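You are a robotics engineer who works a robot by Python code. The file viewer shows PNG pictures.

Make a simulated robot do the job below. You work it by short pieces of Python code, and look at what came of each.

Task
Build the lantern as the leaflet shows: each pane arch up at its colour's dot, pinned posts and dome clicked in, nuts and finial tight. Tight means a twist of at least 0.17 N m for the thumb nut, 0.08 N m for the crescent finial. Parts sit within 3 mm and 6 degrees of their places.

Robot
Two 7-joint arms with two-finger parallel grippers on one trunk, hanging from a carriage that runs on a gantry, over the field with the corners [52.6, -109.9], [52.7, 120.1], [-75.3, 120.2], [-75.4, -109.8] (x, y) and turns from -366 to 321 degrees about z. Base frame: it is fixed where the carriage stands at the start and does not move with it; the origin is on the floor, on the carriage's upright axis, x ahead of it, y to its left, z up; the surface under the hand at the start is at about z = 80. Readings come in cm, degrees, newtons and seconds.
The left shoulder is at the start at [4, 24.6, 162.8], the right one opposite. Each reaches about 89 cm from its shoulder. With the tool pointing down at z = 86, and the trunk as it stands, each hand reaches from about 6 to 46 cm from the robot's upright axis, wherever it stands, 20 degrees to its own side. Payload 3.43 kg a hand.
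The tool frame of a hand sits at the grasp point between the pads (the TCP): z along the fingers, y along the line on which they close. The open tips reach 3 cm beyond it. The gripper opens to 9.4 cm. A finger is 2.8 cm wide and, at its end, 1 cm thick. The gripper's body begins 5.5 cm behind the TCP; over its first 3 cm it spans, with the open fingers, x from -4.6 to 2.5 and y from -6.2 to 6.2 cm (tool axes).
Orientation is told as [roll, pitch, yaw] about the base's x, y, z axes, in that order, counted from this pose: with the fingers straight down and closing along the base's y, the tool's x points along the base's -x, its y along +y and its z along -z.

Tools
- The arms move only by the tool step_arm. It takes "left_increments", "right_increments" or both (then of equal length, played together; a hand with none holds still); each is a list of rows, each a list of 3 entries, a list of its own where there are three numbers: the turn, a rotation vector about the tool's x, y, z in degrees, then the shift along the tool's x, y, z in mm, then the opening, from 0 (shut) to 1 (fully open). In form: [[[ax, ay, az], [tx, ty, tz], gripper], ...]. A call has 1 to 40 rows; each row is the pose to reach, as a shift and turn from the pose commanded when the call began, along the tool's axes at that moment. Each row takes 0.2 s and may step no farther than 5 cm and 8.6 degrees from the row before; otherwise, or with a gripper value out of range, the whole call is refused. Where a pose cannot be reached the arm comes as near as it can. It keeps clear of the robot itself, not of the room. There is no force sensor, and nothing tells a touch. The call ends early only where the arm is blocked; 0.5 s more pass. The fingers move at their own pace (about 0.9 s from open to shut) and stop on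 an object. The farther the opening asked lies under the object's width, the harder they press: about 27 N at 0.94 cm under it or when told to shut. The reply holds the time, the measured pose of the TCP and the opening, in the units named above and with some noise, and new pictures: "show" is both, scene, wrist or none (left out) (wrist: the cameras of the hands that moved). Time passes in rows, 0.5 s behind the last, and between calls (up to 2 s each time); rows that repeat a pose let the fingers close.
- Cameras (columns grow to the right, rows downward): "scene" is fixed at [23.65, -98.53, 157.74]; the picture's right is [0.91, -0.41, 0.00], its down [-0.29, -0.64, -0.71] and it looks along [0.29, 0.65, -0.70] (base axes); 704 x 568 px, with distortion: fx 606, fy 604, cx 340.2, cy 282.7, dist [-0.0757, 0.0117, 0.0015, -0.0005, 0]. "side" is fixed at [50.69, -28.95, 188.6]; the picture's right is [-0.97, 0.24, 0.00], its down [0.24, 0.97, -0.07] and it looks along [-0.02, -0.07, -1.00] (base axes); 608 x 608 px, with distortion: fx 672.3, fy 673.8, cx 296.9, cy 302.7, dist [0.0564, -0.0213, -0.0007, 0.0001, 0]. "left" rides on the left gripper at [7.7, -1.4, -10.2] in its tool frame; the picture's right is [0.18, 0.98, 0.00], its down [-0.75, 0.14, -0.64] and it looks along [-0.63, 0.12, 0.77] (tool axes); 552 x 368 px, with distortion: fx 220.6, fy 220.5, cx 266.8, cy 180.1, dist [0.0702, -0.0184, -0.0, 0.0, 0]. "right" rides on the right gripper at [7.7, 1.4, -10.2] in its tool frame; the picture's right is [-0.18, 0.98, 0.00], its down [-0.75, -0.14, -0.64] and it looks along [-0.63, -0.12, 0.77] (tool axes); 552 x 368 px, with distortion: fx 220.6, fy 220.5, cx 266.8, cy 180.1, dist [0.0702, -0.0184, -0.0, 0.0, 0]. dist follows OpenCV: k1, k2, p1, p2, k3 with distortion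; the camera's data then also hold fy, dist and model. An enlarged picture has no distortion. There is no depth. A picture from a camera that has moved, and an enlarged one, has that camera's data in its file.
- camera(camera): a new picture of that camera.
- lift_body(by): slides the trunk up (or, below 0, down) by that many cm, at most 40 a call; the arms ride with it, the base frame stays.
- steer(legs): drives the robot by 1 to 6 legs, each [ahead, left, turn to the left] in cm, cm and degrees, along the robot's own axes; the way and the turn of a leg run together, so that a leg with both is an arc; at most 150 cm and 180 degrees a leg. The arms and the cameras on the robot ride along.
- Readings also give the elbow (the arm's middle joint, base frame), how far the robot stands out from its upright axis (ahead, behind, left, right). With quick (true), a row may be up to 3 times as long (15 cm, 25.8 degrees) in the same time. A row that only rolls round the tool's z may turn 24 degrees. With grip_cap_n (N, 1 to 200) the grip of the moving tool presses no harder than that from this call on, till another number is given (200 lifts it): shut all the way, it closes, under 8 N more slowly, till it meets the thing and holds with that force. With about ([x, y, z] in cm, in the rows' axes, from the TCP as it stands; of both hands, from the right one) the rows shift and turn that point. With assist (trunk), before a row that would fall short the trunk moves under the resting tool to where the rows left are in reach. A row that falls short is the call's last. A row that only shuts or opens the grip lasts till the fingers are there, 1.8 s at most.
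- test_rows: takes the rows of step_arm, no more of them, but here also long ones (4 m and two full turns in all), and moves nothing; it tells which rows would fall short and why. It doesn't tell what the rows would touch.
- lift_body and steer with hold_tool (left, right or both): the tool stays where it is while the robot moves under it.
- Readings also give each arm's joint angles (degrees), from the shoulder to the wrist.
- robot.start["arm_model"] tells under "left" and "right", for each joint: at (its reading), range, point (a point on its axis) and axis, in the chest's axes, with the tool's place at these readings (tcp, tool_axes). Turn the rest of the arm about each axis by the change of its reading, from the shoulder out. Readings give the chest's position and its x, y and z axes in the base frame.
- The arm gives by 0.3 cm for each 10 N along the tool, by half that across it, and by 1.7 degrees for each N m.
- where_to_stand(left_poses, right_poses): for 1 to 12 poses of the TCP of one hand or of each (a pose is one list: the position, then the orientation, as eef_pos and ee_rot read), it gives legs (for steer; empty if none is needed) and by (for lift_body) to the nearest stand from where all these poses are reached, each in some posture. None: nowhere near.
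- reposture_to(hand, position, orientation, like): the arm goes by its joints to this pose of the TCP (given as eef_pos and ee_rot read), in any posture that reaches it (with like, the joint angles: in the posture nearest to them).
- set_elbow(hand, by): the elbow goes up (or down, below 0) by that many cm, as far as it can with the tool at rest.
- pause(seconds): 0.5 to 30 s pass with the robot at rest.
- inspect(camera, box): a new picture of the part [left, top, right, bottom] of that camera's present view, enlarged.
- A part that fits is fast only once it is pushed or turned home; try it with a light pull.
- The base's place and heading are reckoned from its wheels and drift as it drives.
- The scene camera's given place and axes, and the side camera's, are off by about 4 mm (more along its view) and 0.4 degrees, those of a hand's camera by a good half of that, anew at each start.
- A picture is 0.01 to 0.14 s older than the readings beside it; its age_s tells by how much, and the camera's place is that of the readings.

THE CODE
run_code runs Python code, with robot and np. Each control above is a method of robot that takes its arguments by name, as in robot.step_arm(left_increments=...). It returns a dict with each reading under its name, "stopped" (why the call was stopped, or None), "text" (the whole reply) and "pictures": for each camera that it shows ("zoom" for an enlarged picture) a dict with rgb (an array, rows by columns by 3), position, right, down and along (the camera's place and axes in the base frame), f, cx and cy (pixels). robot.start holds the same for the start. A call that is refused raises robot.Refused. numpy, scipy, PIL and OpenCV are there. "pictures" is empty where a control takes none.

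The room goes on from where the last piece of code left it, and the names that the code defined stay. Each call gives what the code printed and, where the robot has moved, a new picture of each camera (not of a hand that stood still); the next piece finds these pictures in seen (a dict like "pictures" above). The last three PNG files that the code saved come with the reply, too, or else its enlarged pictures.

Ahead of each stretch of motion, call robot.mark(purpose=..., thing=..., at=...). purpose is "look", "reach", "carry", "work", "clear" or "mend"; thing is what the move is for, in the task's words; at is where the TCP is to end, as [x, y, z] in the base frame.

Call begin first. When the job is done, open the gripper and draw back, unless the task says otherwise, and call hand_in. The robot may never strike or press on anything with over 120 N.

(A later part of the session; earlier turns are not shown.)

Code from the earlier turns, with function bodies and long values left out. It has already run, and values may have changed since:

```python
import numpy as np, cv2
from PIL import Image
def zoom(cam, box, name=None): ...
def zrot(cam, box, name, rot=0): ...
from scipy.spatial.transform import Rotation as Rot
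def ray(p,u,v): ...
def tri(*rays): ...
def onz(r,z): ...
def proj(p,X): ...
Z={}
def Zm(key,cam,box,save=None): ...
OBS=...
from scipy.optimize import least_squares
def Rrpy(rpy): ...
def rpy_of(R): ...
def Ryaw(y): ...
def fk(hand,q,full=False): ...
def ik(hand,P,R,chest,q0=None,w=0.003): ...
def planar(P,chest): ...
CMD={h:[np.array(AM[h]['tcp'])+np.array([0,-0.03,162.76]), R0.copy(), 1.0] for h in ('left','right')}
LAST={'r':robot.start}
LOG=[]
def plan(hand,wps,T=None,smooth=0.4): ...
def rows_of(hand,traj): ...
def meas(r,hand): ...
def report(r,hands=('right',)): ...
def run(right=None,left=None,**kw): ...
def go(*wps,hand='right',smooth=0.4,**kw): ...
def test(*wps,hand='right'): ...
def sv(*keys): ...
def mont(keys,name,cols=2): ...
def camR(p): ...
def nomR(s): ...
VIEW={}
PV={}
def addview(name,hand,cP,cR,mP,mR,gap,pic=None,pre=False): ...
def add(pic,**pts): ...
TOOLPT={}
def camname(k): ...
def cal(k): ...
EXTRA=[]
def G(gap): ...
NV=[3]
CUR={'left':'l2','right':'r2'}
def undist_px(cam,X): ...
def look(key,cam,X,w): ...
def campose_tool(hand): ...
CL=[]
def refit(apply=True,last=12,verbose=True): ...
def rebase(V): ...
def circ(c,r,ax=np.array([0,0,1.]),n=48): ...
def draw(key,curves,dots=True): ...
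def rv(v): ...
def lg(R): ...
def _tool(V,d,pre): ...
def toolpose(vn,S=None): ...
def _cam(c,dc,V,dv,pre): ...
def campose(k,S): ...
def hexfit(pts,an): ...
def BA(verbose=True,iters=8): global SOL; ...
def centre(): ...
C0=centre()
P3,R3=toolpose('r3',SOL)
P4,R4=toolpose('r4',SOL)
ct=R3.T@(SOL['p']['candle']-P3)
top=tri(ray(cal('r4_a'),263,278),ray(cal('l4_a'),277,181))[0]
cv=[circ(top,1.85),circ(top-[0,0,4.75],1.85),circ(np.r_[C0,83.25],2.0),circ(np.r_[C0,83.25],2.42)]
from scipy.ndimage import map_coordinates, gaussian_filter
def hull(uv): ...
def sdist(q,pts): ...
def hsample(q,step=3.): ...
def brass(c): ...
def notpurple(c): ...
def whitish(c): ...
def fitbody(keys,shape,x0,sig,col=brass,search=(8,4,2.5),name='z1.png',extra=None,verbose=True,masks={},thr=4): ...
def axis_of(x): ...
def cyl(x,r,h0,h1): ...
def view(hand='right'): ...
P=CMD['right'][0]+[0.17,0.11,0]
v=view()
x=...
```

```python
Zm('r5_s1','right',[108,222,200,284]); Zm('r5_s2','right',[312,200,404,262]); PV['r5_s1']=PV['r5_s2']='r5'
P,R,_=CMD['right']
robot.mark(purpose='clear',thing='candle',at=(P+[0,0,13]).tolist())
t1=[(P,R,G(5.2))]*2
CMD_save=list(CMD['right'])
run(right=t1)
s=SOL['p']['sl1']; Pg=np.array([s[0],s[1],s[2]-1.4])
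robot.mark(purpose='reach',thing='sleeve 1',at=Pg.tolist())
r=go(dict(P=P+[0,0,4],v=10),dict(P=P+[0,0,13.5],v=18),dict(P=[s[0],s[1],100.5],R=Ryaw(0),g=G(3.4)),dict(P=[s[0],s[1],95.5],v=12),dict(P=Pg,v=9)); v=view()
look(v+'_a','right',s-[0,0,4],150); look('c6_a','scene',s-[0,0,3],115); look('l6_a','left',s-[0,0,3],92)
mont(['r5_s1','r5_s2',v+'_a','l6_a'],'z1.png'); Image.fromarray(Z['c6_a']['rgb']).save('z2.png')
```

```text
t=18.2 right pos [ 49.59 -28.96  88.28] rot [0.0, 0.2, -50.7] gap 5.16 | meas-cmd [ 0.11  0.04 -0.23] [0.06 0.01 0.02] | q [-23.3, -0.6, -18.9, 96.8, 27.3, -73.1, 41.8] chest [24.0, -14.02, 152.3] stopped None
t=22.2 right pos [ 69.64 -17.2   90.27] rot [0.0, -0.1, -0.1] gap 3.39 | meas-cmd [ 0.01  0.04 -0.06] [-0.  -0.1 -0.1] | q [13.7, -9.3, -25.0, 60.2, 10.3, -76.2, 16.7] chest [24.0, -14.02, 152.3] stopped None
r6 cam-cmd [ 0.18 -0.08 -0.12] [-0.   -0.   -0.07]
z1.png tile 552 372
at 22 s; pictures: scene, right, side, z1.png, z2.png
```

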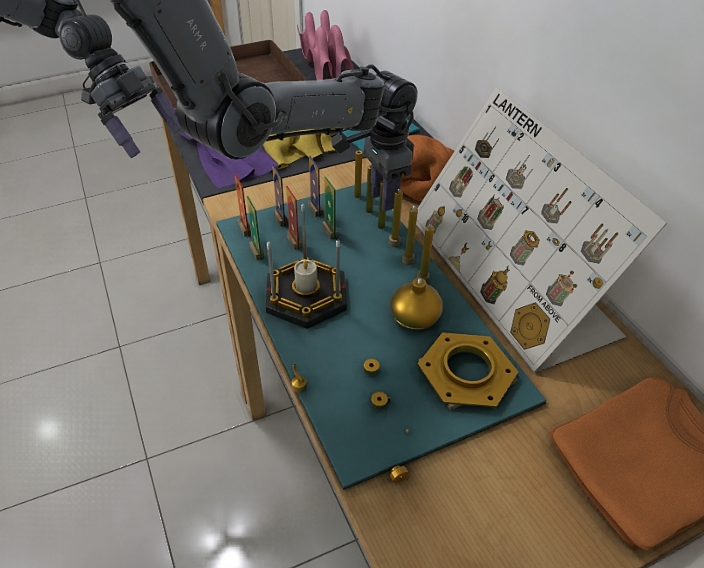

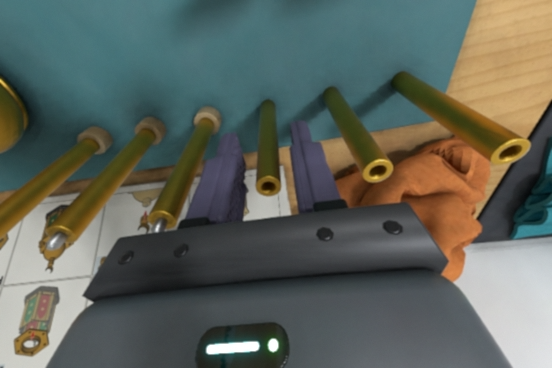

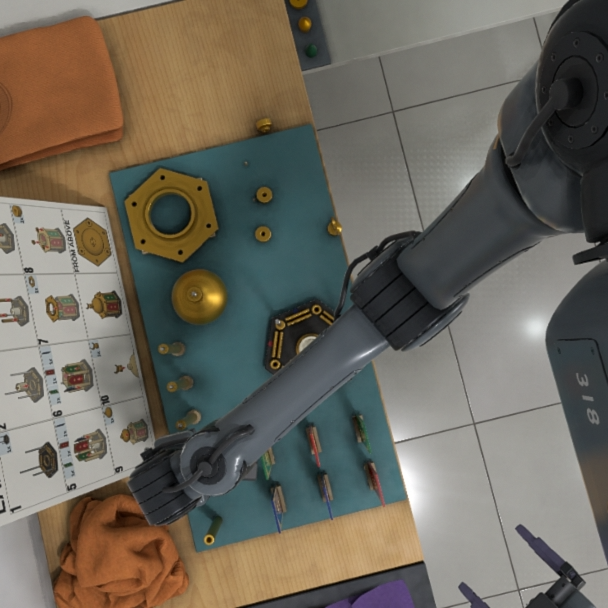

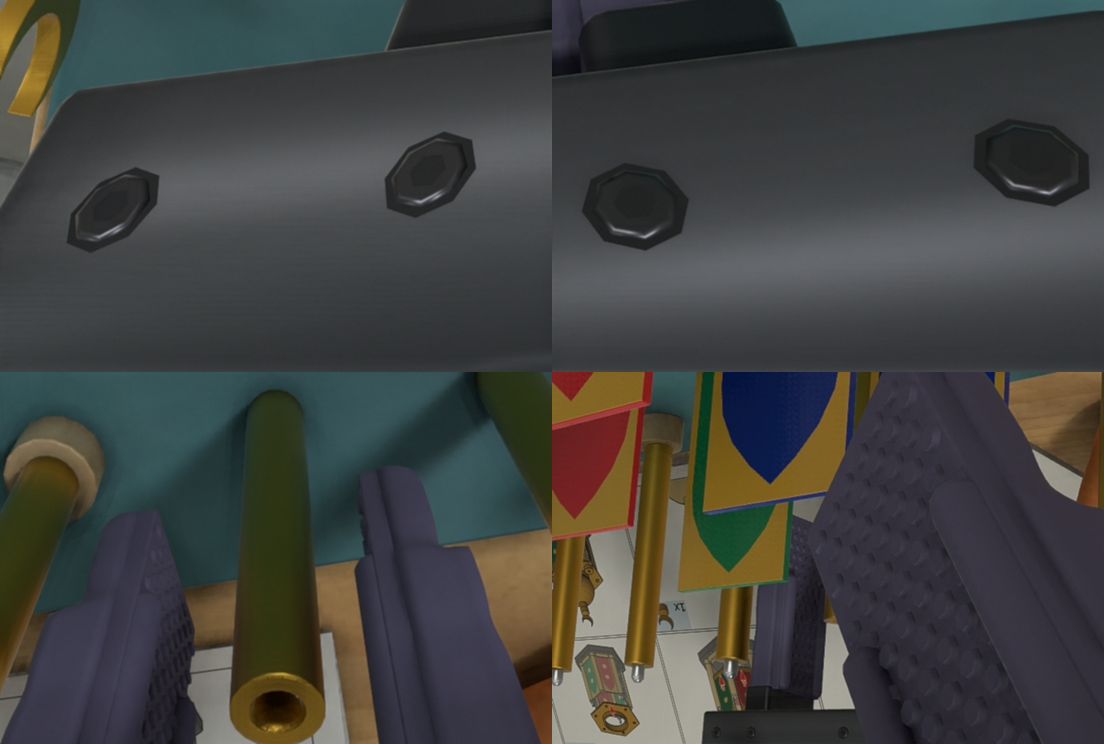

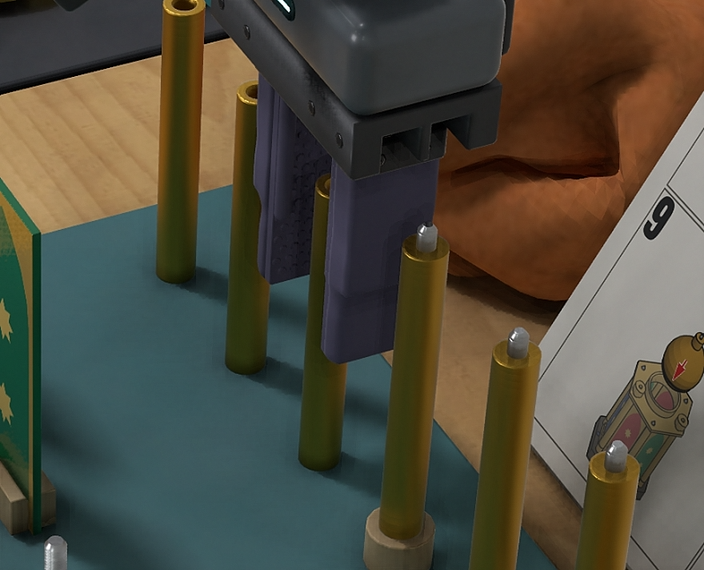

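```python
# views: blend of command and the two noisy readings
RAW={}
def view(hand='right',show=True):
    l=[x for x in LOG if x[0]==hand][-1]; name=hand[0]+str(NV[0]); NV[0]+=1
    cp,cr=campose_tool(hand); mP=(cp+l[4])/2; mR=Rot.from_matrix(np.array([cr,l[5]])).mean().as_matrix()
    cP,cR=CMD[hand][0].copy(),CMD[hand][1].copy()
    if hand=='right': CL.append([l[1],cP,cR,mP,mR])
    VIEW[name]=dict(hand=hand,cP=(mP+cP)/2 if np.linalg.norm(mP-cP)<0.25 else mP,cR=mR,gap=l[6],pre=False,sc=0.06,rb=True)
    if show: print(name,'read-cmd',(mP-cP).round(2),lg(mR@cR.T).round(2))
    CUR[hand]=name; return name
for vn,t in (('r2',7.4),('r3',10.8),('r4',15.5),('r5',17.2),('r6',22.2)):
    l=[x for x in LOG if x[0]=='right' and x[1]==t][0]; c=[x for x in CL if x[0]==t][0]
    c[3]=(c[3]+l[4])/2; c[4]=Rot.from_matrix(np.array([c[4],l[5]])).mean().as_matrix()
refit()
for vn,c in zip(('r2','r3','r4','r5','r6'),CL):
    VIEW[vn].update(cP=(c[1]+c[3])/2,cR=c[4],sc=0.06); SOL['v'].pop(vn,None)
for n,P_ in dict(s1=(2.5,-4,-6.5),s2=(2.5,-2.2,-6.5),s3=(2.5,2.2,-6.5),s4=(2.5,4,-6.5),t1=(-2.5,-4,-6.5),t2=(-2.5,-2.2,-6.5)).items(): TOOLPT[n]=P_
add('r5_s1',s1=(113,210),s2=(430.5,174)); add('r5_s2',s3=(84,206),s4=(479.5,162))
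add('c6_a',s1=(338,139),s2=(312,106),s3=(249,41)); add('c6_a',s4=(220,7))
add('c4_a',t1=(346,135),t2=(378,96)); add('c5_a',t1=(350,142),t2=(382,100))
def sym(s1,s2,s3,s4,t1,t2):
    m=np.array([1,-1,1]); k=np.array([-1,1,1])
    return np.r_[s1-m*s4,s2-m*s3,s1-k*t1,s2-k*t2,(s1-s2)[[0,2]]]/0.02
EXTRA[:]=[([('p',n) for n in ('s1','s2','s3','s4','t1','t2')],sym,None)]
add('r6_a',sl1=(278,335))
look('r6_b','right',SOL['p']['sl2'],92); look('r6_c','right',SOL['p']['sl3'],92); look('r6_d','right',SOL['p']['po2s'],92)
BA(); print({n:SOL['p'][n] for n in TOOLPT})
mont(['r6_b','r6_c','r6_d'],'z1.png')
```

```text
off [ 0.042 -0.033 -0.056  0.011  0.021  0.005]
[[-0.07  0.02  0.1   0.02 -0.08 -0.13]
 [ 0.09  0.07 -0.03  0.28  0.05  0.05]
 [-0.11 -0.03 -0.02 -0.01  0.07  0.12]
 [ 0.01 -0.06  0.03 -0.01  0.04 -0.04]
 [ 0.05  0.01 -0.03 -0.01 -0.07 -0.09]]
chi2 141.8 obs 254
{'scene': array([ 0.21, -0.12, -0.27, -0.23,  0.17, -0.29]), 'side': array([-0.02, -0.04,  0.08, -0.02, -0.31,  0.02]), 'right': array([ 0.16,  0.07,  0.03, -0.21, -0.07,  0.12]), 'left': array([-0.05, -0.28, -0.09, -0.27, -0.3 ,  0.01])} [ 0.161  0.035 -0.172]
{'r0': array([ 0.  ,  0.  ,  0.07, -0.02, -0.03, -0.01]), 'l2': array([-0.01, -0.01, -0.01,  0.02, -0.01, -0.01]), 'l1': array([-0.01, -0.  ,  0.02, -0.04, -0.01, -0.01]), 'r4': array([-0.  , -0.01, -0.03,  0.01, -0.01, -0.03]), 'r6': array([ 0.03, -0.03, -0.05, -0.02, -0.02,  0.01]), 'r1': array([ 0.01,  0.06, -0.  ,  0.04, -0.01,  0.01]), 'r2': array([-0.02, -0.03, -0.02, -0.02,  0.01,  0.01]), 'r5': array([-0.01,  0.  , -0.  ,  0.  , -0.  ,  0.  ])}
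[(np.complex128(49.02914522914824-28.56929830982998j), np.float64(6.177074055669025), np.float64(-170.91339944885053)), (np.complex128(65.69188015231518-54.6029466545663j), np.float64(6.20222308271183), np.float64(90.09148836529607))]
big [('s3', 'c6_a', array([-1.4, -7.7])), ('s4', 'c6_a', array([ 1.7, -3.5]))]
{'s1': array([ 2.44 , -3.899, -6.386]), 's2': array([ 2.437, -2.141, -6.382]), 's3': array([ 2.432,  2.14 , -6.373]), 's4': array([ 2.446,  3.899, -6.382]), 't1': array([-2.442, -3.907, -6.377]), 't2': array([-2.434, -2.142, -6.383])}
z1.png tile 552 372
at 22 s; pictures: z1.png
```

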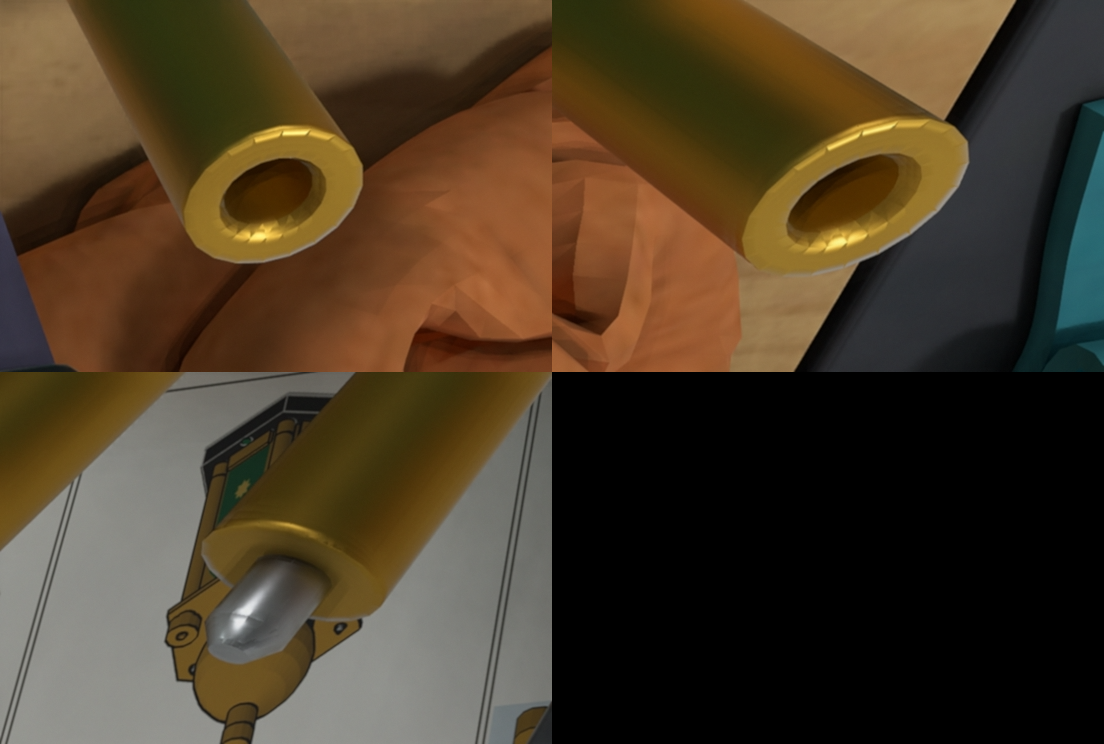

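```python
OBS['s3']=[o for o in OBS['s3'] if o[0]!='c6_a']; OBS['s4']=[o for o in OBS['s4'] if o[0]!='c6_a']
OBS['s3'].append(('c6_a',248,35)); OBS['s4'].append(('c6_a',221,4))
add('r6_b',sl2=(273,194)); add('r6_c',sl3=(302,196)); add('r6_d',po2s=(294,196))
BA()
P6,R6=toolpose('r6'); print(R6.T@(SOL['p']['sl1']-P6), P6-CMD['right'][0]); print({k:SOL['p'][k] for k in ('rodA','rodB','rodC','sockS','dotR1','sl1','sl2','sl3','po1s','po1')})
s=SOL['p']['sl2']
x=fitbody(['r6_b','c6_a','s_sl','c_po'],lambda x:[cyl(x,x[5],-x[6],0)],[*s,0,0,0.7,11.0],[.03,.03,.03,.1,.1,.05,.3],col=lambda c:c[...,0]>c[...,2]*1.1)
```

```text
chi2 98.4 obs 260
{'scene': array([ 0.2 , -0.06, -0.26, -0.26,  0.19, -0.31]), 'side': array([-0.01, -0.03,  0.06, -0.01, -0.32,  0.02]), 'right': array([ 0.16,  0.08,  0.03, -0.21, -0.08,  0.14]), 'left': array([-0.04, -0.28, -0.1 , -0.27, -0.3 ,  0.01])} [ 0.16   0.018 -0.144]
{'r0': array([ 0.  ,  0.  ,  0.07, -0.02, -0.03, -0.01]), 'l2': array([-0.01, -0.01, -0.02,  0.02, -0.01, -0.01]), 'l1': array([-0.01, -0.  ,  0.02, -0.04, -0.01, -0.01]), 'r4': array([-0.  , -0.02, -0.03,  0.  , -0.  , -0.02]), 'r6': array([ 0.02, -0.02, -0.04,  0.  , -0.01, -0.01]), 'r1': array([ 0.01,  0.06, -0.  ,  0.04, -0.01,  0.01]), 'r2': array([-0.02, -0.03, -0.02, -0.02,  0.02,  0.01]), 'r5': array([ 0.,  0.,  0.,  0., -0.,  0.])}
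[(np.complex128(49.033164789220685-28.568077587837173j), np.float64(6.178251446736125), np.float64(-170.9234837145423)), (np.complex128(65.69414683416332-54.59948680191964j), np.float64(6.201623378173653), np.float64(90.09627825830233))]
big [('s3', 'c6_a', array([-0.7, -2.9]))]
[ 0.154  0.156 -1.405] [ 0.044 -0.014 -0.054]
{'rodA': array([ 42.934, -29.546,  95.941]), 'rodB': array([ 52.927, -33.364,  95.94 ]), 'rodC': array([ 51.24 , -22.797,  95.938]), 'sockS': array([ 46.827, -34.341,  83.555]), 'dotR1': array([ 43.054, -26.277,  82.501]), 'sl1': array([ 69.558, -17.128,  91.626]), 'sl2': array([ 69.582, -11.64 ,  91.626]), 'sl3': array([69.562, -6.134, 91.626]), 'po1s': array([ 69.619, -33.623,  93.003]), 'po1': array([ 69.616, -33.618,  93.747])}
fit [ 69.591 -11.663  91.674  -0.005  -0.04    0.696  10.699] delta [ 0.009 -0.022  0.048 -0.005 -0.04  -0.004 -0.301] inl {'r6_b': 193, 'c6_a': 132, 's_sl': 55, 'c_po': 128}
at 22 s; pictures: none, as the robot has not moved
```

```python
print(x)
def grip(P=None,R=None,g=0.,**kw):
    P0_,R0_,g0=CMD['right']; t=[]
    if P is not None or R is not None:
        P=P0_ if P is None else P; R=R0_ if R is None else R; t.append((P,R,g0))
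    else: P,R=P0_,R0_
    return run(right=t+[(P,R,g)],**kw)
LS=10.7
P=CMD['right'][0]+[-0.12,0.15,0]
r=grip(P); v=view()
look(v+'_a','right',SOL['p']['sl1']-[0,0,4],150); Image.fromarray(Z[v+'_a']['rgb']).save('z2.png')
rod=SOL['p']['rodA']; dz=P[2]-(91.63-LS)   # TCP above the sleeve's foot
H=np.array([rod[0],rod[1],rod[2]+0.6+dz])
robot.mark(purpose='carry',thing='sleeve 1',at=[rod[0],rod[1],83.55+dz])
r=go(dict(P=P+[0,0,3],v=8),dict(P=P+[0,0,9],v=18),dict(P=[62,-21,H[2]+1.5]),dict(P=H+[0,0,2.0]),dict(P=H,v=4)); v=view()
def hover_pics(v,X,wr=92,wc=100,wl=92):
    look(v+'_a','right',X,wr); look('c'+v[1:]+'_a','scene',X,wc); look('l'+v[1:]+'_a','left',X,wl); return [v+'_a','l'+v[1:]+'_a','c'+v[1:]+'_a']
ks=hover_pics(v,rod+[0,0,2.5])
Pv,Rv=toolpose(v)
x=fitbody(ks,lambda x:[cyl(x,0.7,0,LS)],[*(Pv+Rv@[0,0,dz]),0,0],[.2,.2,.2,1,1],col=lambda c:c[...,0]>c[...,2]*1.25,extra=[circ(rod,0.2,n=12)])
print(rod-x[:3])
```

```text
[ 69.591 -11.663  91.674  -0.005  -0.04    0.696  10.699]
t=23.1 right pos [ 69.41 -17.08  90.17] rot [0.0, -0.2, -0.1] gap 1.35 | meas-cmd [-0.14  0.04 -0.1 ] [-0.01 -0.22 -0.1 ] | q [13.4, -9.2, -25.2, 60.6, 10.4, -76.3, 16.8] chest [24.0, -14.02, 152.3] stopped None
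r7 read-cmd [-0.14 -0.08 -0.12] [-0.   -0.11 -0.18]
t=26.7 right pos [ 42.87 -29.5  105.87] rot [0.0, -0.1, 0.0] gap 1.32 | meas-cmd [-0.06  0.05 -0.02] [-0.01 -0.12 -0.  ] | q [-29.9, 26.3, -34.5, 135.1, 18.0, -96.4, 24.7] chest [24.0, -14.02, 152.3] stopped None
r8 read-cmd [-0.1  -0.   -0.03] [ 0.02 -0.08 -0.11]
fit [ 43.013 -29.545  96.48   -0.091  -0.316] delta [ 0.12  -0.002 -0.049 -0.091 -0.316] inl {'r8_a': 77, 'l8_a': 42, 'c8_a': 141}
[-0.079 -0.    -0.539]
at 27 s; pictures: scene, right, side, z2.png, z1.png
```

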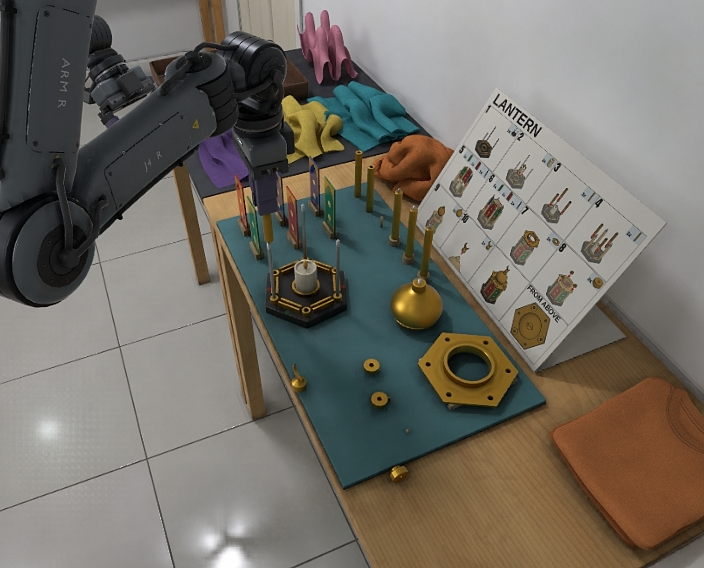

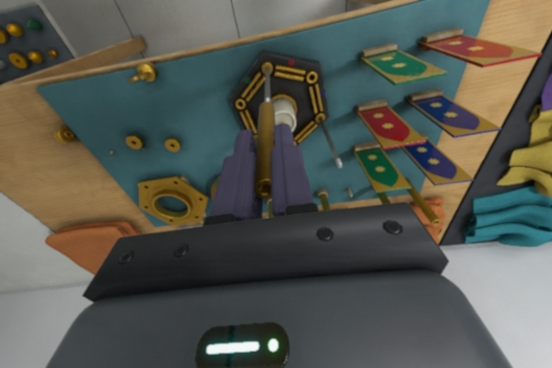

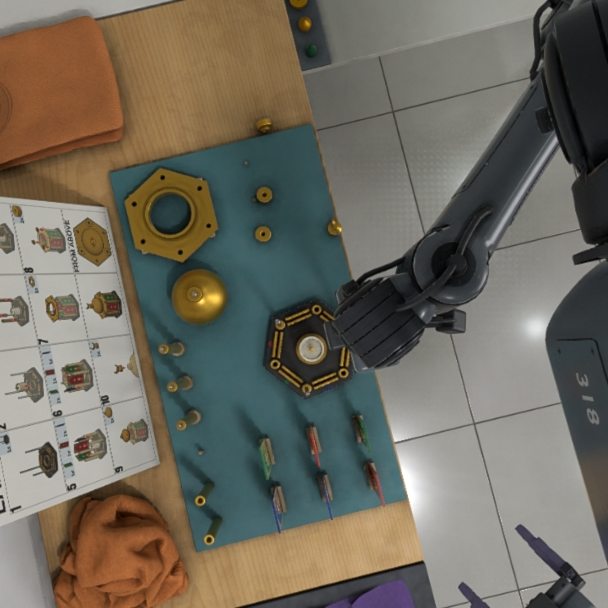

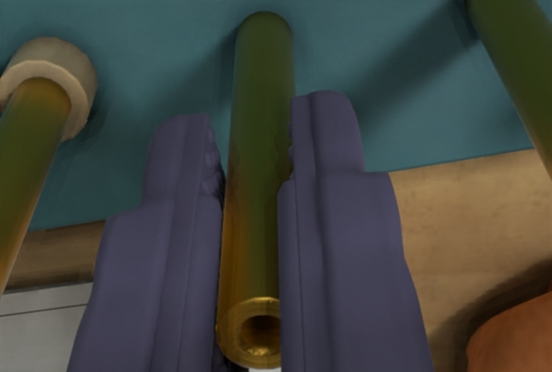

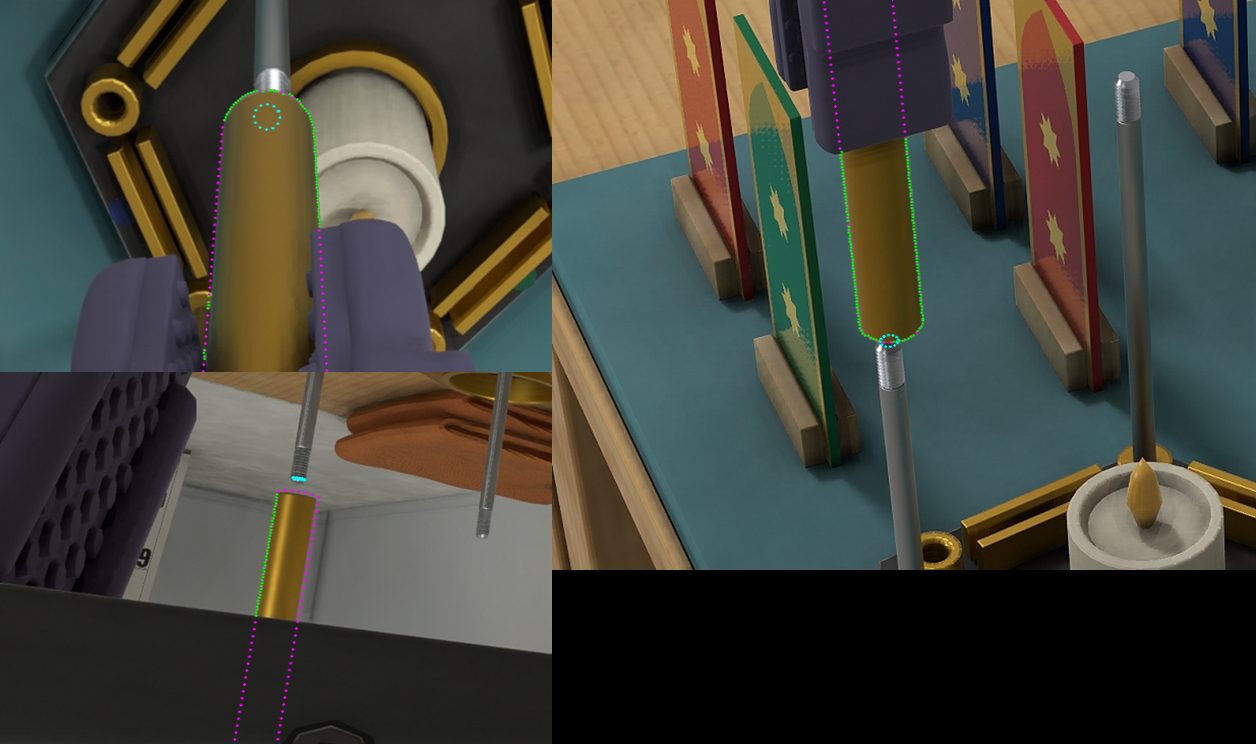

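```python
P=CMD['right'][0]+[-0.06,0.05,0]
r=go(dict(P=P+[0,0,-0.2],t=0.2),dict(P=P+[0,0,-1.8],v=2.5),dict(P=P+[0,0,-11.8],v=9),dict(P=P+[0,0,-12.95],v=3)); v=view()
ks=hover_pics(v,np.r_[rod[:2],86],wr=110)
x=fitbody(ks,lambda x:[cyl(x,0.7,0,LS)],[*rod[:2],83.56,0,0],[.1,.1,.2,1,1],col=lambda c:c[...,0]>c[...,2]*1.25,search=(4,2.5))
```

```text
t=29.8 right pos [ 42.9  -29.55  92.91] rot [0.0, -0.2, -0.1] gap 1.32 | meas-cmd [ 0.03 -0.05 -0.03] [-0.01 -0.22 -0.1 ] | q [-32.6, 14.3, -27.1, 112.6, 15.4, -76.9, 15.5] chest [24.0, -14.02, 152.31] stopped None
r9 read-cmd [-0.06 -0.1  -0.04] [ 0.01 -0.12 -0.18]
fit [ 42.947 -29.536  83.468  -0.065  -0.031] delta [ 0.013  0.01  -0.092 -0.065 -0.031] inl {'r9_a': 94, 'l9_a': 92, 'c9_a': 108}
at 30 s; pictures: scene, right, side, z1.png
```

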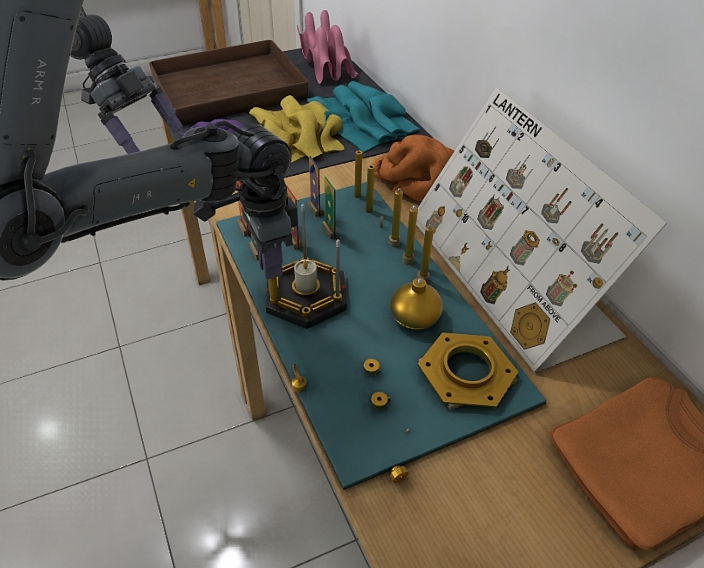

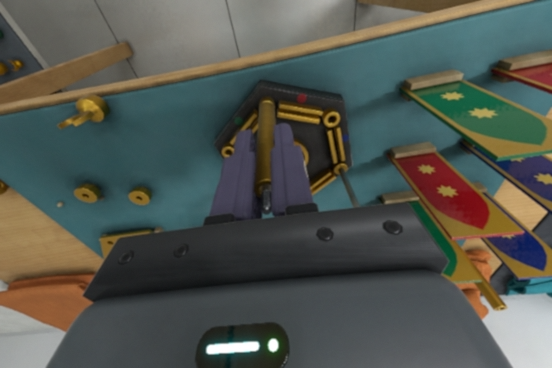

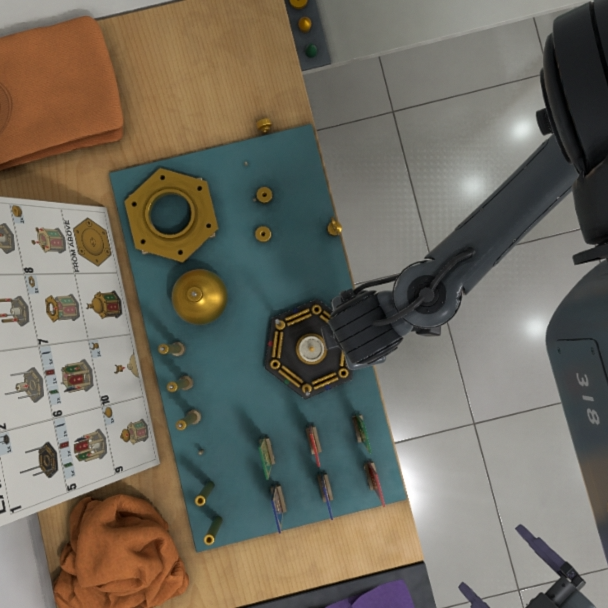

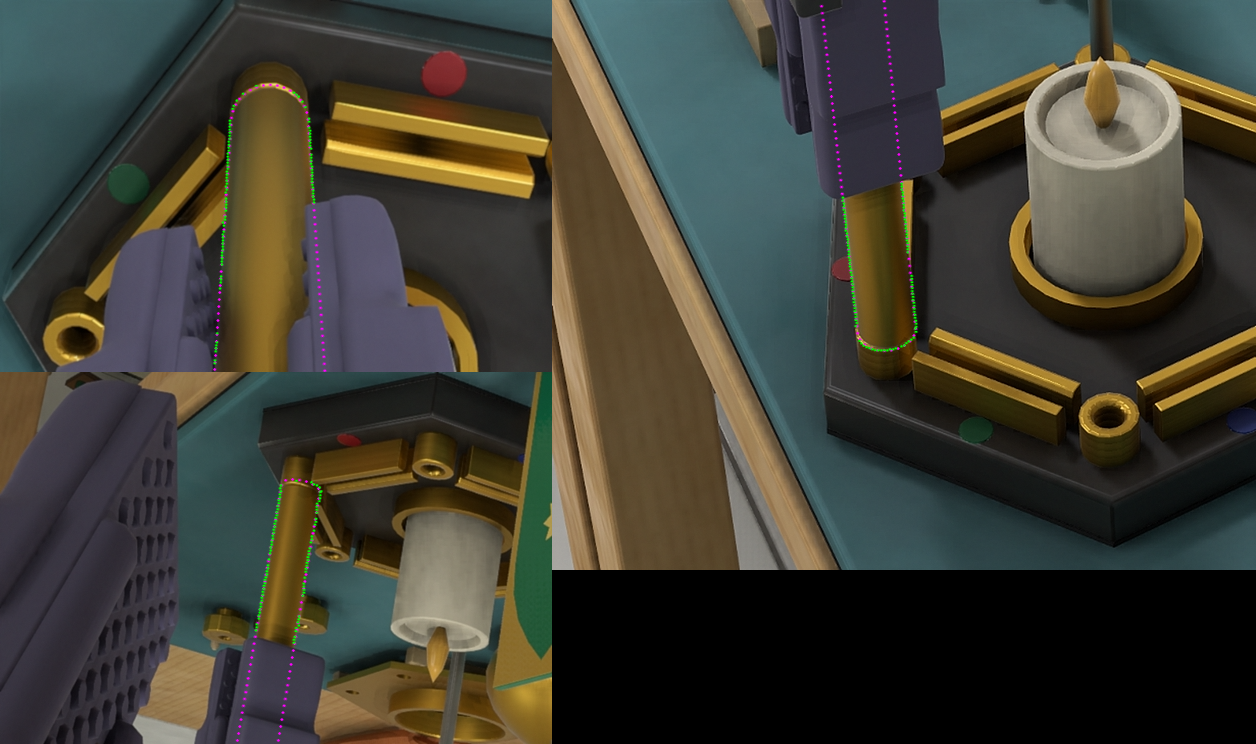

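```python
def release(thing,gap,up):
    P,R,_=CMD['right']; robot.mark(purpose='clear',thing=thing,at=(P+[0,0,up]).round(2).tolist()); return run(right=[(P,R,G(gap))])
def reach_grip(thing,wps,**kw):
    t=plan('right',wps); P,R,g=t[-1]; robot.mark(purpose='reach',thing=thing,at=P.round(2).tolist())
    return run(right=t+[(P,R,g),(P,R,0.)],**kw)
colb=lambda c:c[...,0]>c[...,2]*1.25
def sleeve_to_hover(prev,n,rodname):
    global rod,dz,ks
    release(prev,3.4,8); P=CMD['right'][0]; s=SOL['p'][f'sl{n}']; Pg=np.array([s[0],s[1],90.27])
    r=reach_grip(f'sleeve {n}',[dict(P=np.r_[P[:2],101.5],v=16),dict(P=np.r_[Pg[:2],100.]),dict(P=np.r_[Pg[:2],95.5],v=14),dict(P=Pg,v=10)]); view()
    assert 1.2<r['right_finger_gap']<1.5
    rod=SOL['p'][rodname]; dz=9.36; H=np.array([rod[0]-0.02,rod[1]+0.02,rod[2]+0.6+dz])
    robot.mark(purpose='carry',thing=f'sleeve {n}',at=[rod[0],rod[1],83.55+dz])
    d=(H-Pg)[:2]; d/=np.linalg.norm(d)
    r=go(dict(P=Pg+[0,0,3],v=8),dict(P=Pg+[0,0,12],v=20),dict(P=np.r_[Pg[:2]+5*d,H[2]+1.0]),dict(P=H+[0,0,2.0]),dict(P=H,v=4)); v=view()
    ks=hover_pics(v,rod+[0,0,2.5]); Pv,Rv=toolpose(v)
    x=fitbody(ks,lambda x:[cyl(x,0.7,0,LS)],[*(Pv+Rv@[0,0,dz]),0,0],[.2,.2,.2,1,1],col=colb,extra=[circ(rod,0.2,n=12),circ(rod-[0,0,1],0.3,n=12)])
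    print(rod-x[:3]); return x
x=sleeve_to_hover('sleeve 1',2,'rodB')
```

```text
t=30.7 right pos [ 42.84 -29.5   92.77] rot [0.0, -0.2, -0.1] gap 3.43 | meas-cmd [-0.03 -0.   -0.17] [-0.01 -0.22 -0.1 ] | q [-32.6, 14.3, -27.1, 112.4, 15.4, -76.7, 15.5] chest [24.0, -14.02, 152.3] stopped None
t=35.9 right pos [ 69.53 -11.63  90.08] rot [0.0, -0.2, -0.1] gap 1.3 | meas-cmd [-0.05  0.01 -0.19] [-0.01 -0.22 -0.1 ] | q [20.3, -9.7, -32.6, 51.8, -11.1, -73.7, 44.7] chest [24.0, -14.02, 152.29] stopped None
r10 read-cmd [-0.09 -0.06 -0.06] [ 0.04 -0.18 -0.14]
t=39.3 right pos [ 52.77 -33.3  105.85] rot [0.0, -0.1, -0.1] gap 1.3 | meas-cmd [-0.14  0.04 -0.05] [-0.01 -0.12 -0.1 ] | q [-23.7, -3.1, -3.1, 126.0, -18.4, -103.1, 19.9] chest [23.86, -13.93, 152.2] stopped None
r11 read-cmd [-0.1   0.03 -0.06] [-0.03 -0.04 -0.18]
fit [ 52.85  -33.329  96.61    0.063   0.088] delta [-0.01   0.003  0.101  0.063  0.088] inl {'r11_a': 77, 'l11_a': 43, 'c11_a': 117}
[ 0.077 -0.035 -0.67 ]
at 39 s; pictures: scene, right, side, z1.png
```

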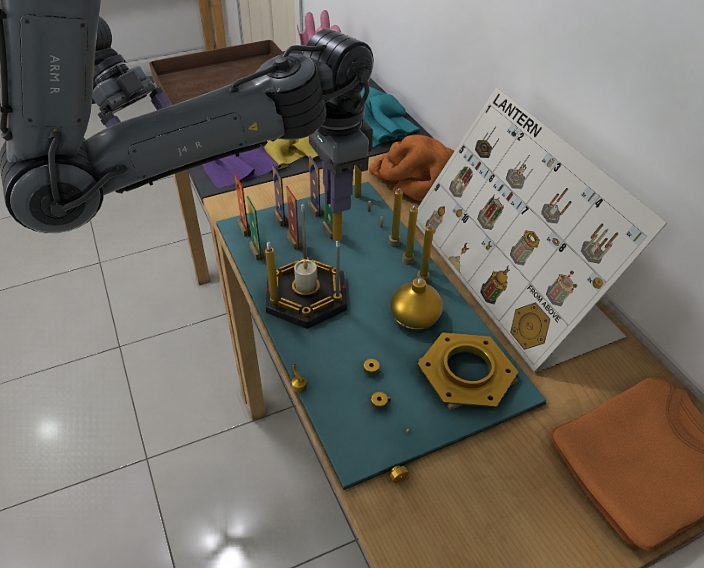

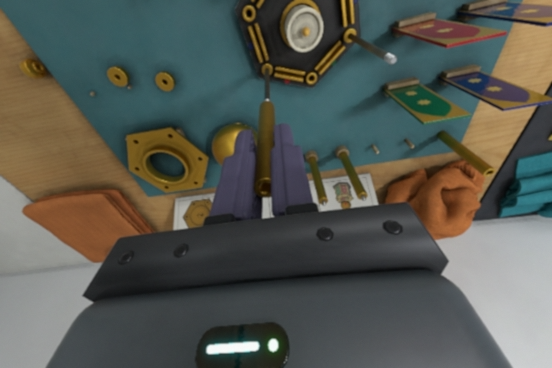

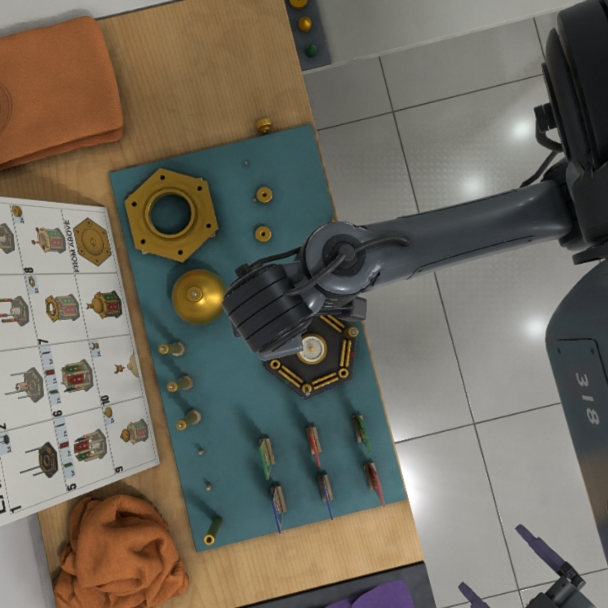

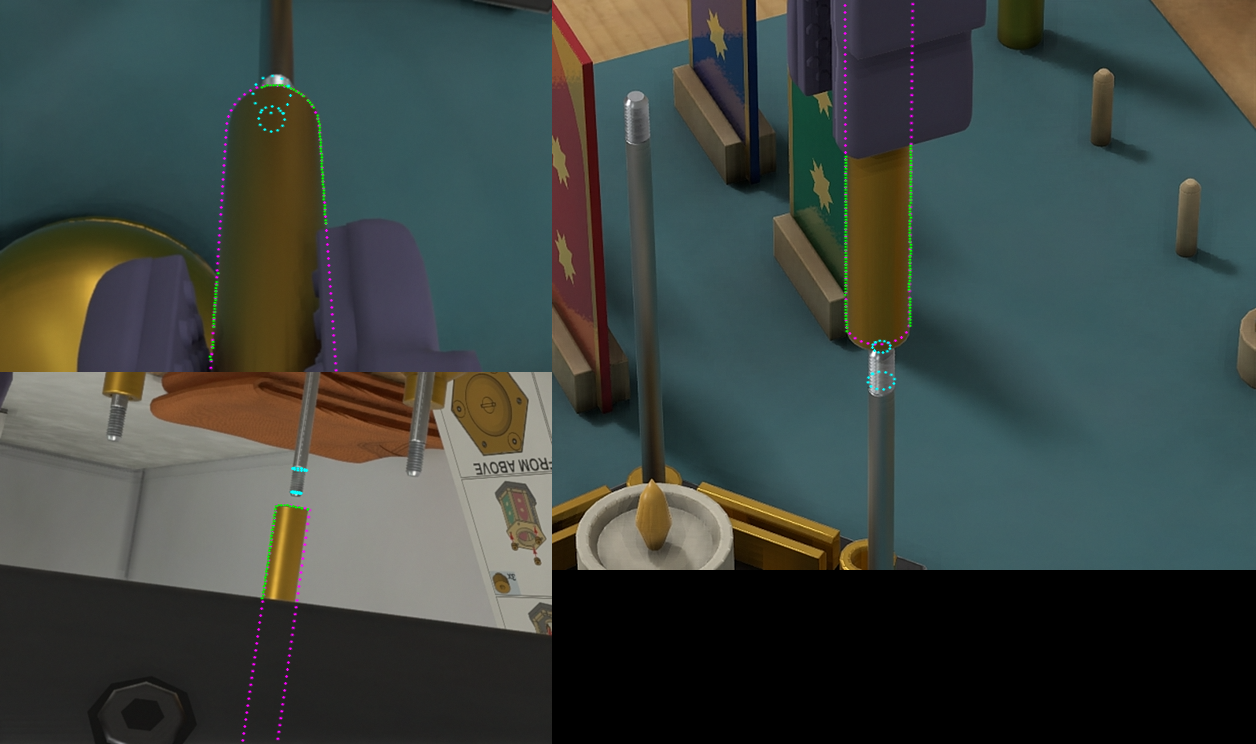

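```python
def slide_on(dx,dy):
    P=CMD['right'][0]+[dx,dy,0]
    r=go(dict(P=P+[0,0,-0.2],t=0.2),dict(P=P+[0,0,-1.8],v=2.5),dict(P=P+[0,0,-11.8],v=9),dict(P=P+[0,0,-12.95],v=3)); v=view()
    return r
r=slide_on(0.1,0.05)
assert abs(r['right_eef_pos'][2]-CMD['right'][0][2])<0.25 and not r['stopped']
look('tmp','scene',np.r_[rod[:2],86],100); Image.fromarray(Z['tmp']['rgb']).save('z2.png')
x=sleeve_to_hover('sleeve 2',3,'rodC')
```

```text
t=42.4 right pos [ 52.9  -33.31  93.01] rot [0.0, -0.2, 0.0] gap 1.3 | meas-cmd [-0.11 -0.02  0.06] [-0.01 -0.22 -0.  ] | q [-21.2, 5.8, -8.8, 104.5, -16.0, -82.3, 26.4] chest [23.87, -13.93, 152.21] stopped None
r12 read-cmd [-0.13 -0.12  0.02] [ 0.01 -0.1  -0.07]
t=43.4 right pos [ 52.9  -33.31  93.  ] rot [0.0, -0.2, 0.0] gap 3.44 | meas-cmd [-0.11 -0.02  0.05] [-0.01 -0.22 -0.  ] | q [-21.2, 5.7, -8.8, 104.5, -16.0, -82.3, 26.4] chest [23.87, -13.93, 152.2] stopped None
t=48.7 right pos [69.33 -6.21 91.13] rot [0.0, -0.1, 0.0] gap 3.44 | meas-cmd [-0.23 -0.08  0.86] [-0.01 -0.12 -0.  ] | q [49.2, -21.1, -79.0, 13.6, -54.1, -30.5, 110.9] chest [23.87, -13.93, 152.19] stopped None
r13 read-cmd [-0.21 -0.15  0.88] [ 0.   -0.02 -0.02]
Traceback (most recent call last):
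  File "code35", line 9, in <module>
    x=sleeve_to_hover('sleeve 2',3,'rodC')
  File "code34", line 12, in sleeve_to_hover
    assert 1.2<r['right_finger_gap']<1.5
           ^^^^^^^^^^^^^^^^^^^^^^^^^^^^^
AssertionError
at 49 s; pictures: scene, right, side, z2.png
```

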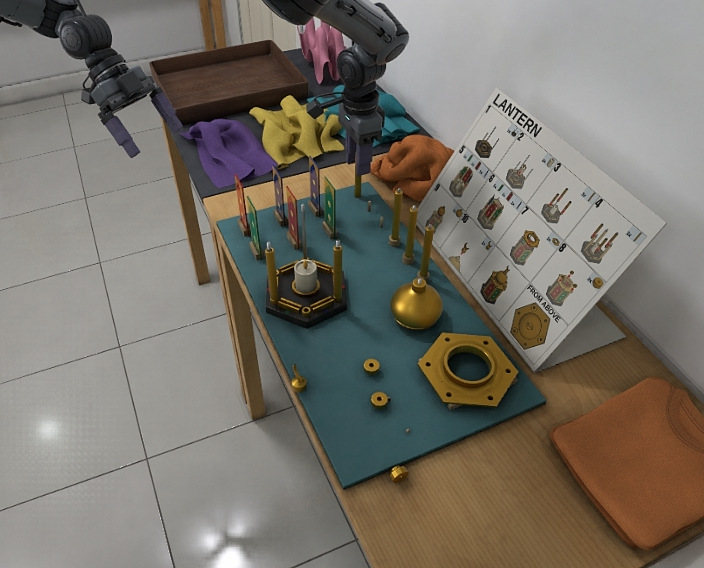

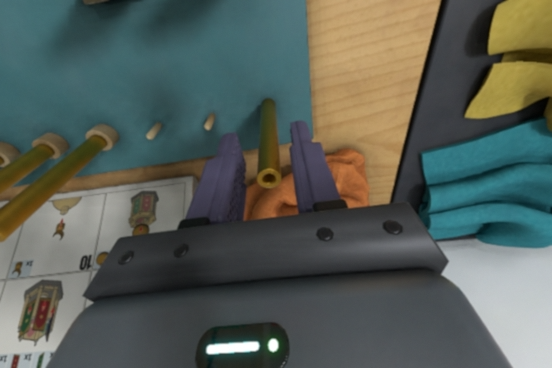

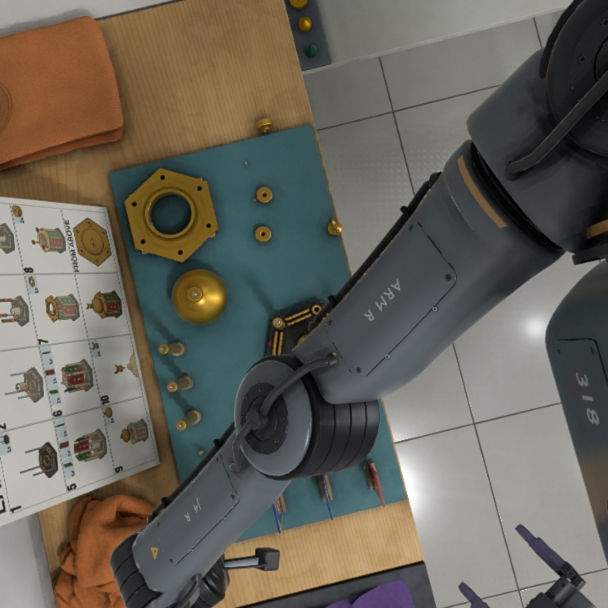

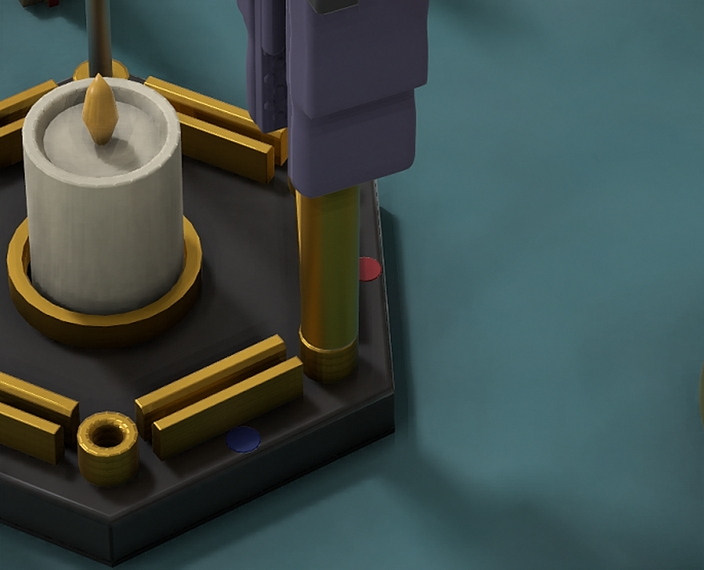

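```python
print(LAST['r']['text'])
print(robot.test_rows(right_increments=[[[0,0,0],[0,0,0],G(3.4)],[[0,0,0],[0,0,-10],G(3.4)]])['text'])
look('r13_a','right',SOL['p']['sl3']-[0,0,4],150); look('c13_a','scene',SOL['p']['sl3']-[0,0,3],100); sv('r13_a','c13_a')
```

```text
time_s: 48.7
left_eef_pos: [31.83, 5.02, 100.14]
left_ee_rot: [0.0, -40.0, -59.7]
left_finger_gap: 9.38
left_joint angles: [-62.5, 0.9, 20.3, 122.3, -60.3, -21.3, -21.8]
left_elbow: [-0.76, 11.98, 134.29]
right_eef_pos: [69.33, -6.21, 91.13]
right_ee_rot: [0.0, -0.1, 0.0]
right_finger_gap: 3.44
right_joint angles: [49.2, -21.1, -79.0, 13.6, -54.1, -30.5, 110.9]
right_elbow: [51.4, -23.73, 132.71]
right hand out of reach, approached as far as the arm can: row 16 (row 16: the arm would meet the robot's body; short by 0.3 cm and 0.0 degrees)
right joints allow a turn about the tool's z of: [100.0, -10.0]
trunk travel left (down, up): [-67.6, 10.5]
robot x, y, heading: [23.95, -13.6, -0.0]
stands out: [52.3, 32.2, 40.9, 32.0]
chest position: [23.87, -13.93, 152.19]
chest axes: [[1.0, 0.0038, 0.0], [-0.0038, 1.0, 0.0], [0.0, 0.0, 1.0]]
every row is in reach
at 49 s; pictures: scene, side, z1.png, z2.png
```

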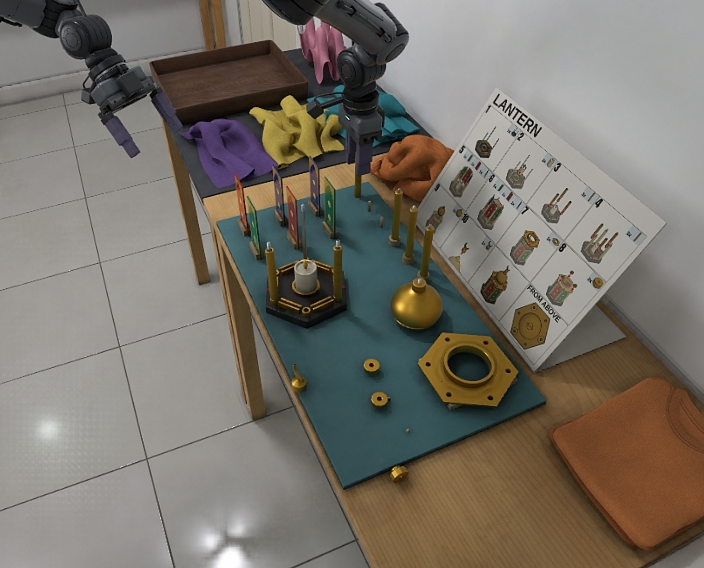

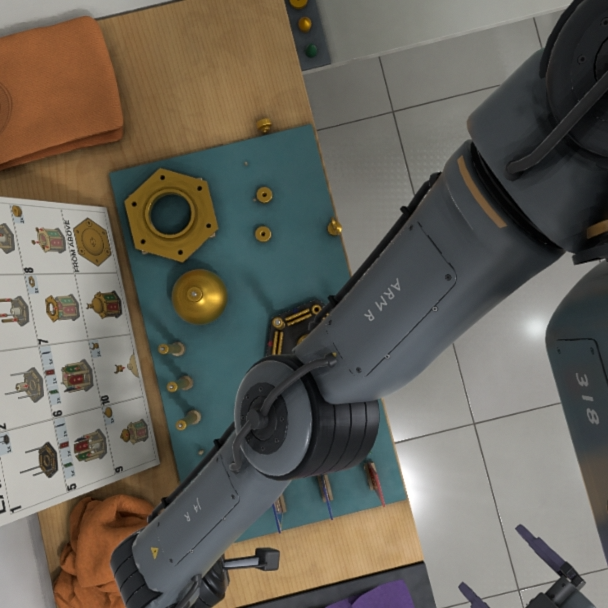

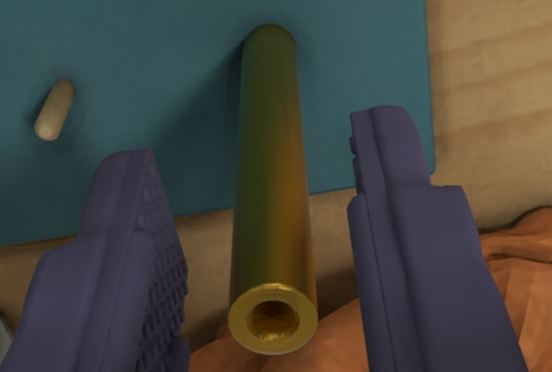

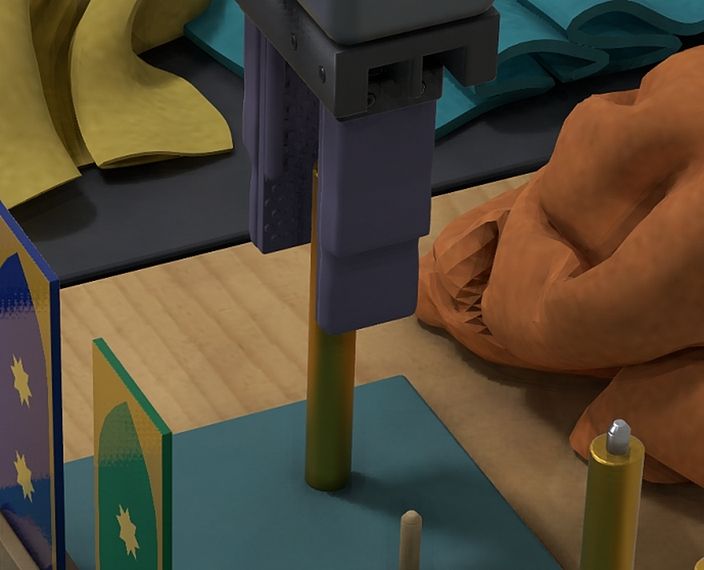

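```python
def run(right=None,left=None,**kw):
    n=len(right or left); r=None
    for i in range(0,n,40):
        a={}
        if right: a['right_increments']=rows_of('right',right[i:i+40])
        if left: a['left_increments']=rows_of('left',left[i:i+40])
        r=robot.step_arm(**a,**kw)
        for h,t in (('right',right),('left',left)):
            if t: CMD[h]=list(t[i:i+40][-1])
        if r['stopped'] or 'out of reach' in r['text']:
            report(r,[h for h,t in (('right',right),('left',left)) if t]); raise RuntimeError(r['text'])
    report(r,[h for h,t in (('right',right),('left',left)) if t]); return r
CL.pop(); refit(last=7,verbose=True)
add('r13_a',sl3=(273,319)); add('c13_a',s1=(322,73),s2=(294,41)); BA(verbose=False)
Pv,Rv=toolpose('r13'); st=Rv.T@(SOL['p']['sl3']-Pv); print('tool',Pv,'sleeve in tool',st, SOL['v']['r13'])
CMD['right'][0]=Pv.copy(); CL.clear()
P=Pv+[0,st[1],0.25]
print(robot.test_rows(right_increments=rows_of('right',[(P,CMD['right'][1],G(3.4))]+[(P+[0,0,k],CMD['right'][1],0) for k in (1,3,6,10,14)]))['text'])
```

```text
off [-0.043 -0.069 -0.037 -0.019 -0.067 -0.113]
[[-0.07 -0.01 -0.09  0.02 -0.04 -0.07]
 [ 0.01  0.01  0.03  0.03 -0.01 -0.  ]
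 [ 0.03 -0.08  0.02  0.03 -0.05 -0.06]
 [-0.04  0.01 -0.03  0.05 -0.11 -0.03]
 [ 0.01  0.06 -0.02 -0.01  0.03 -0.07]
 [-0.03 -0.08  0.07  0.03 -0.04  0.04]]
tool [69.405 -6.278 91.193] sleeve in tool [-0.13   0.14  -0.426] [ 0.054  0.006  0.045 -0.009  0.022  0.008]
every row is in reach
at 49 s; pictures: scene, side
```

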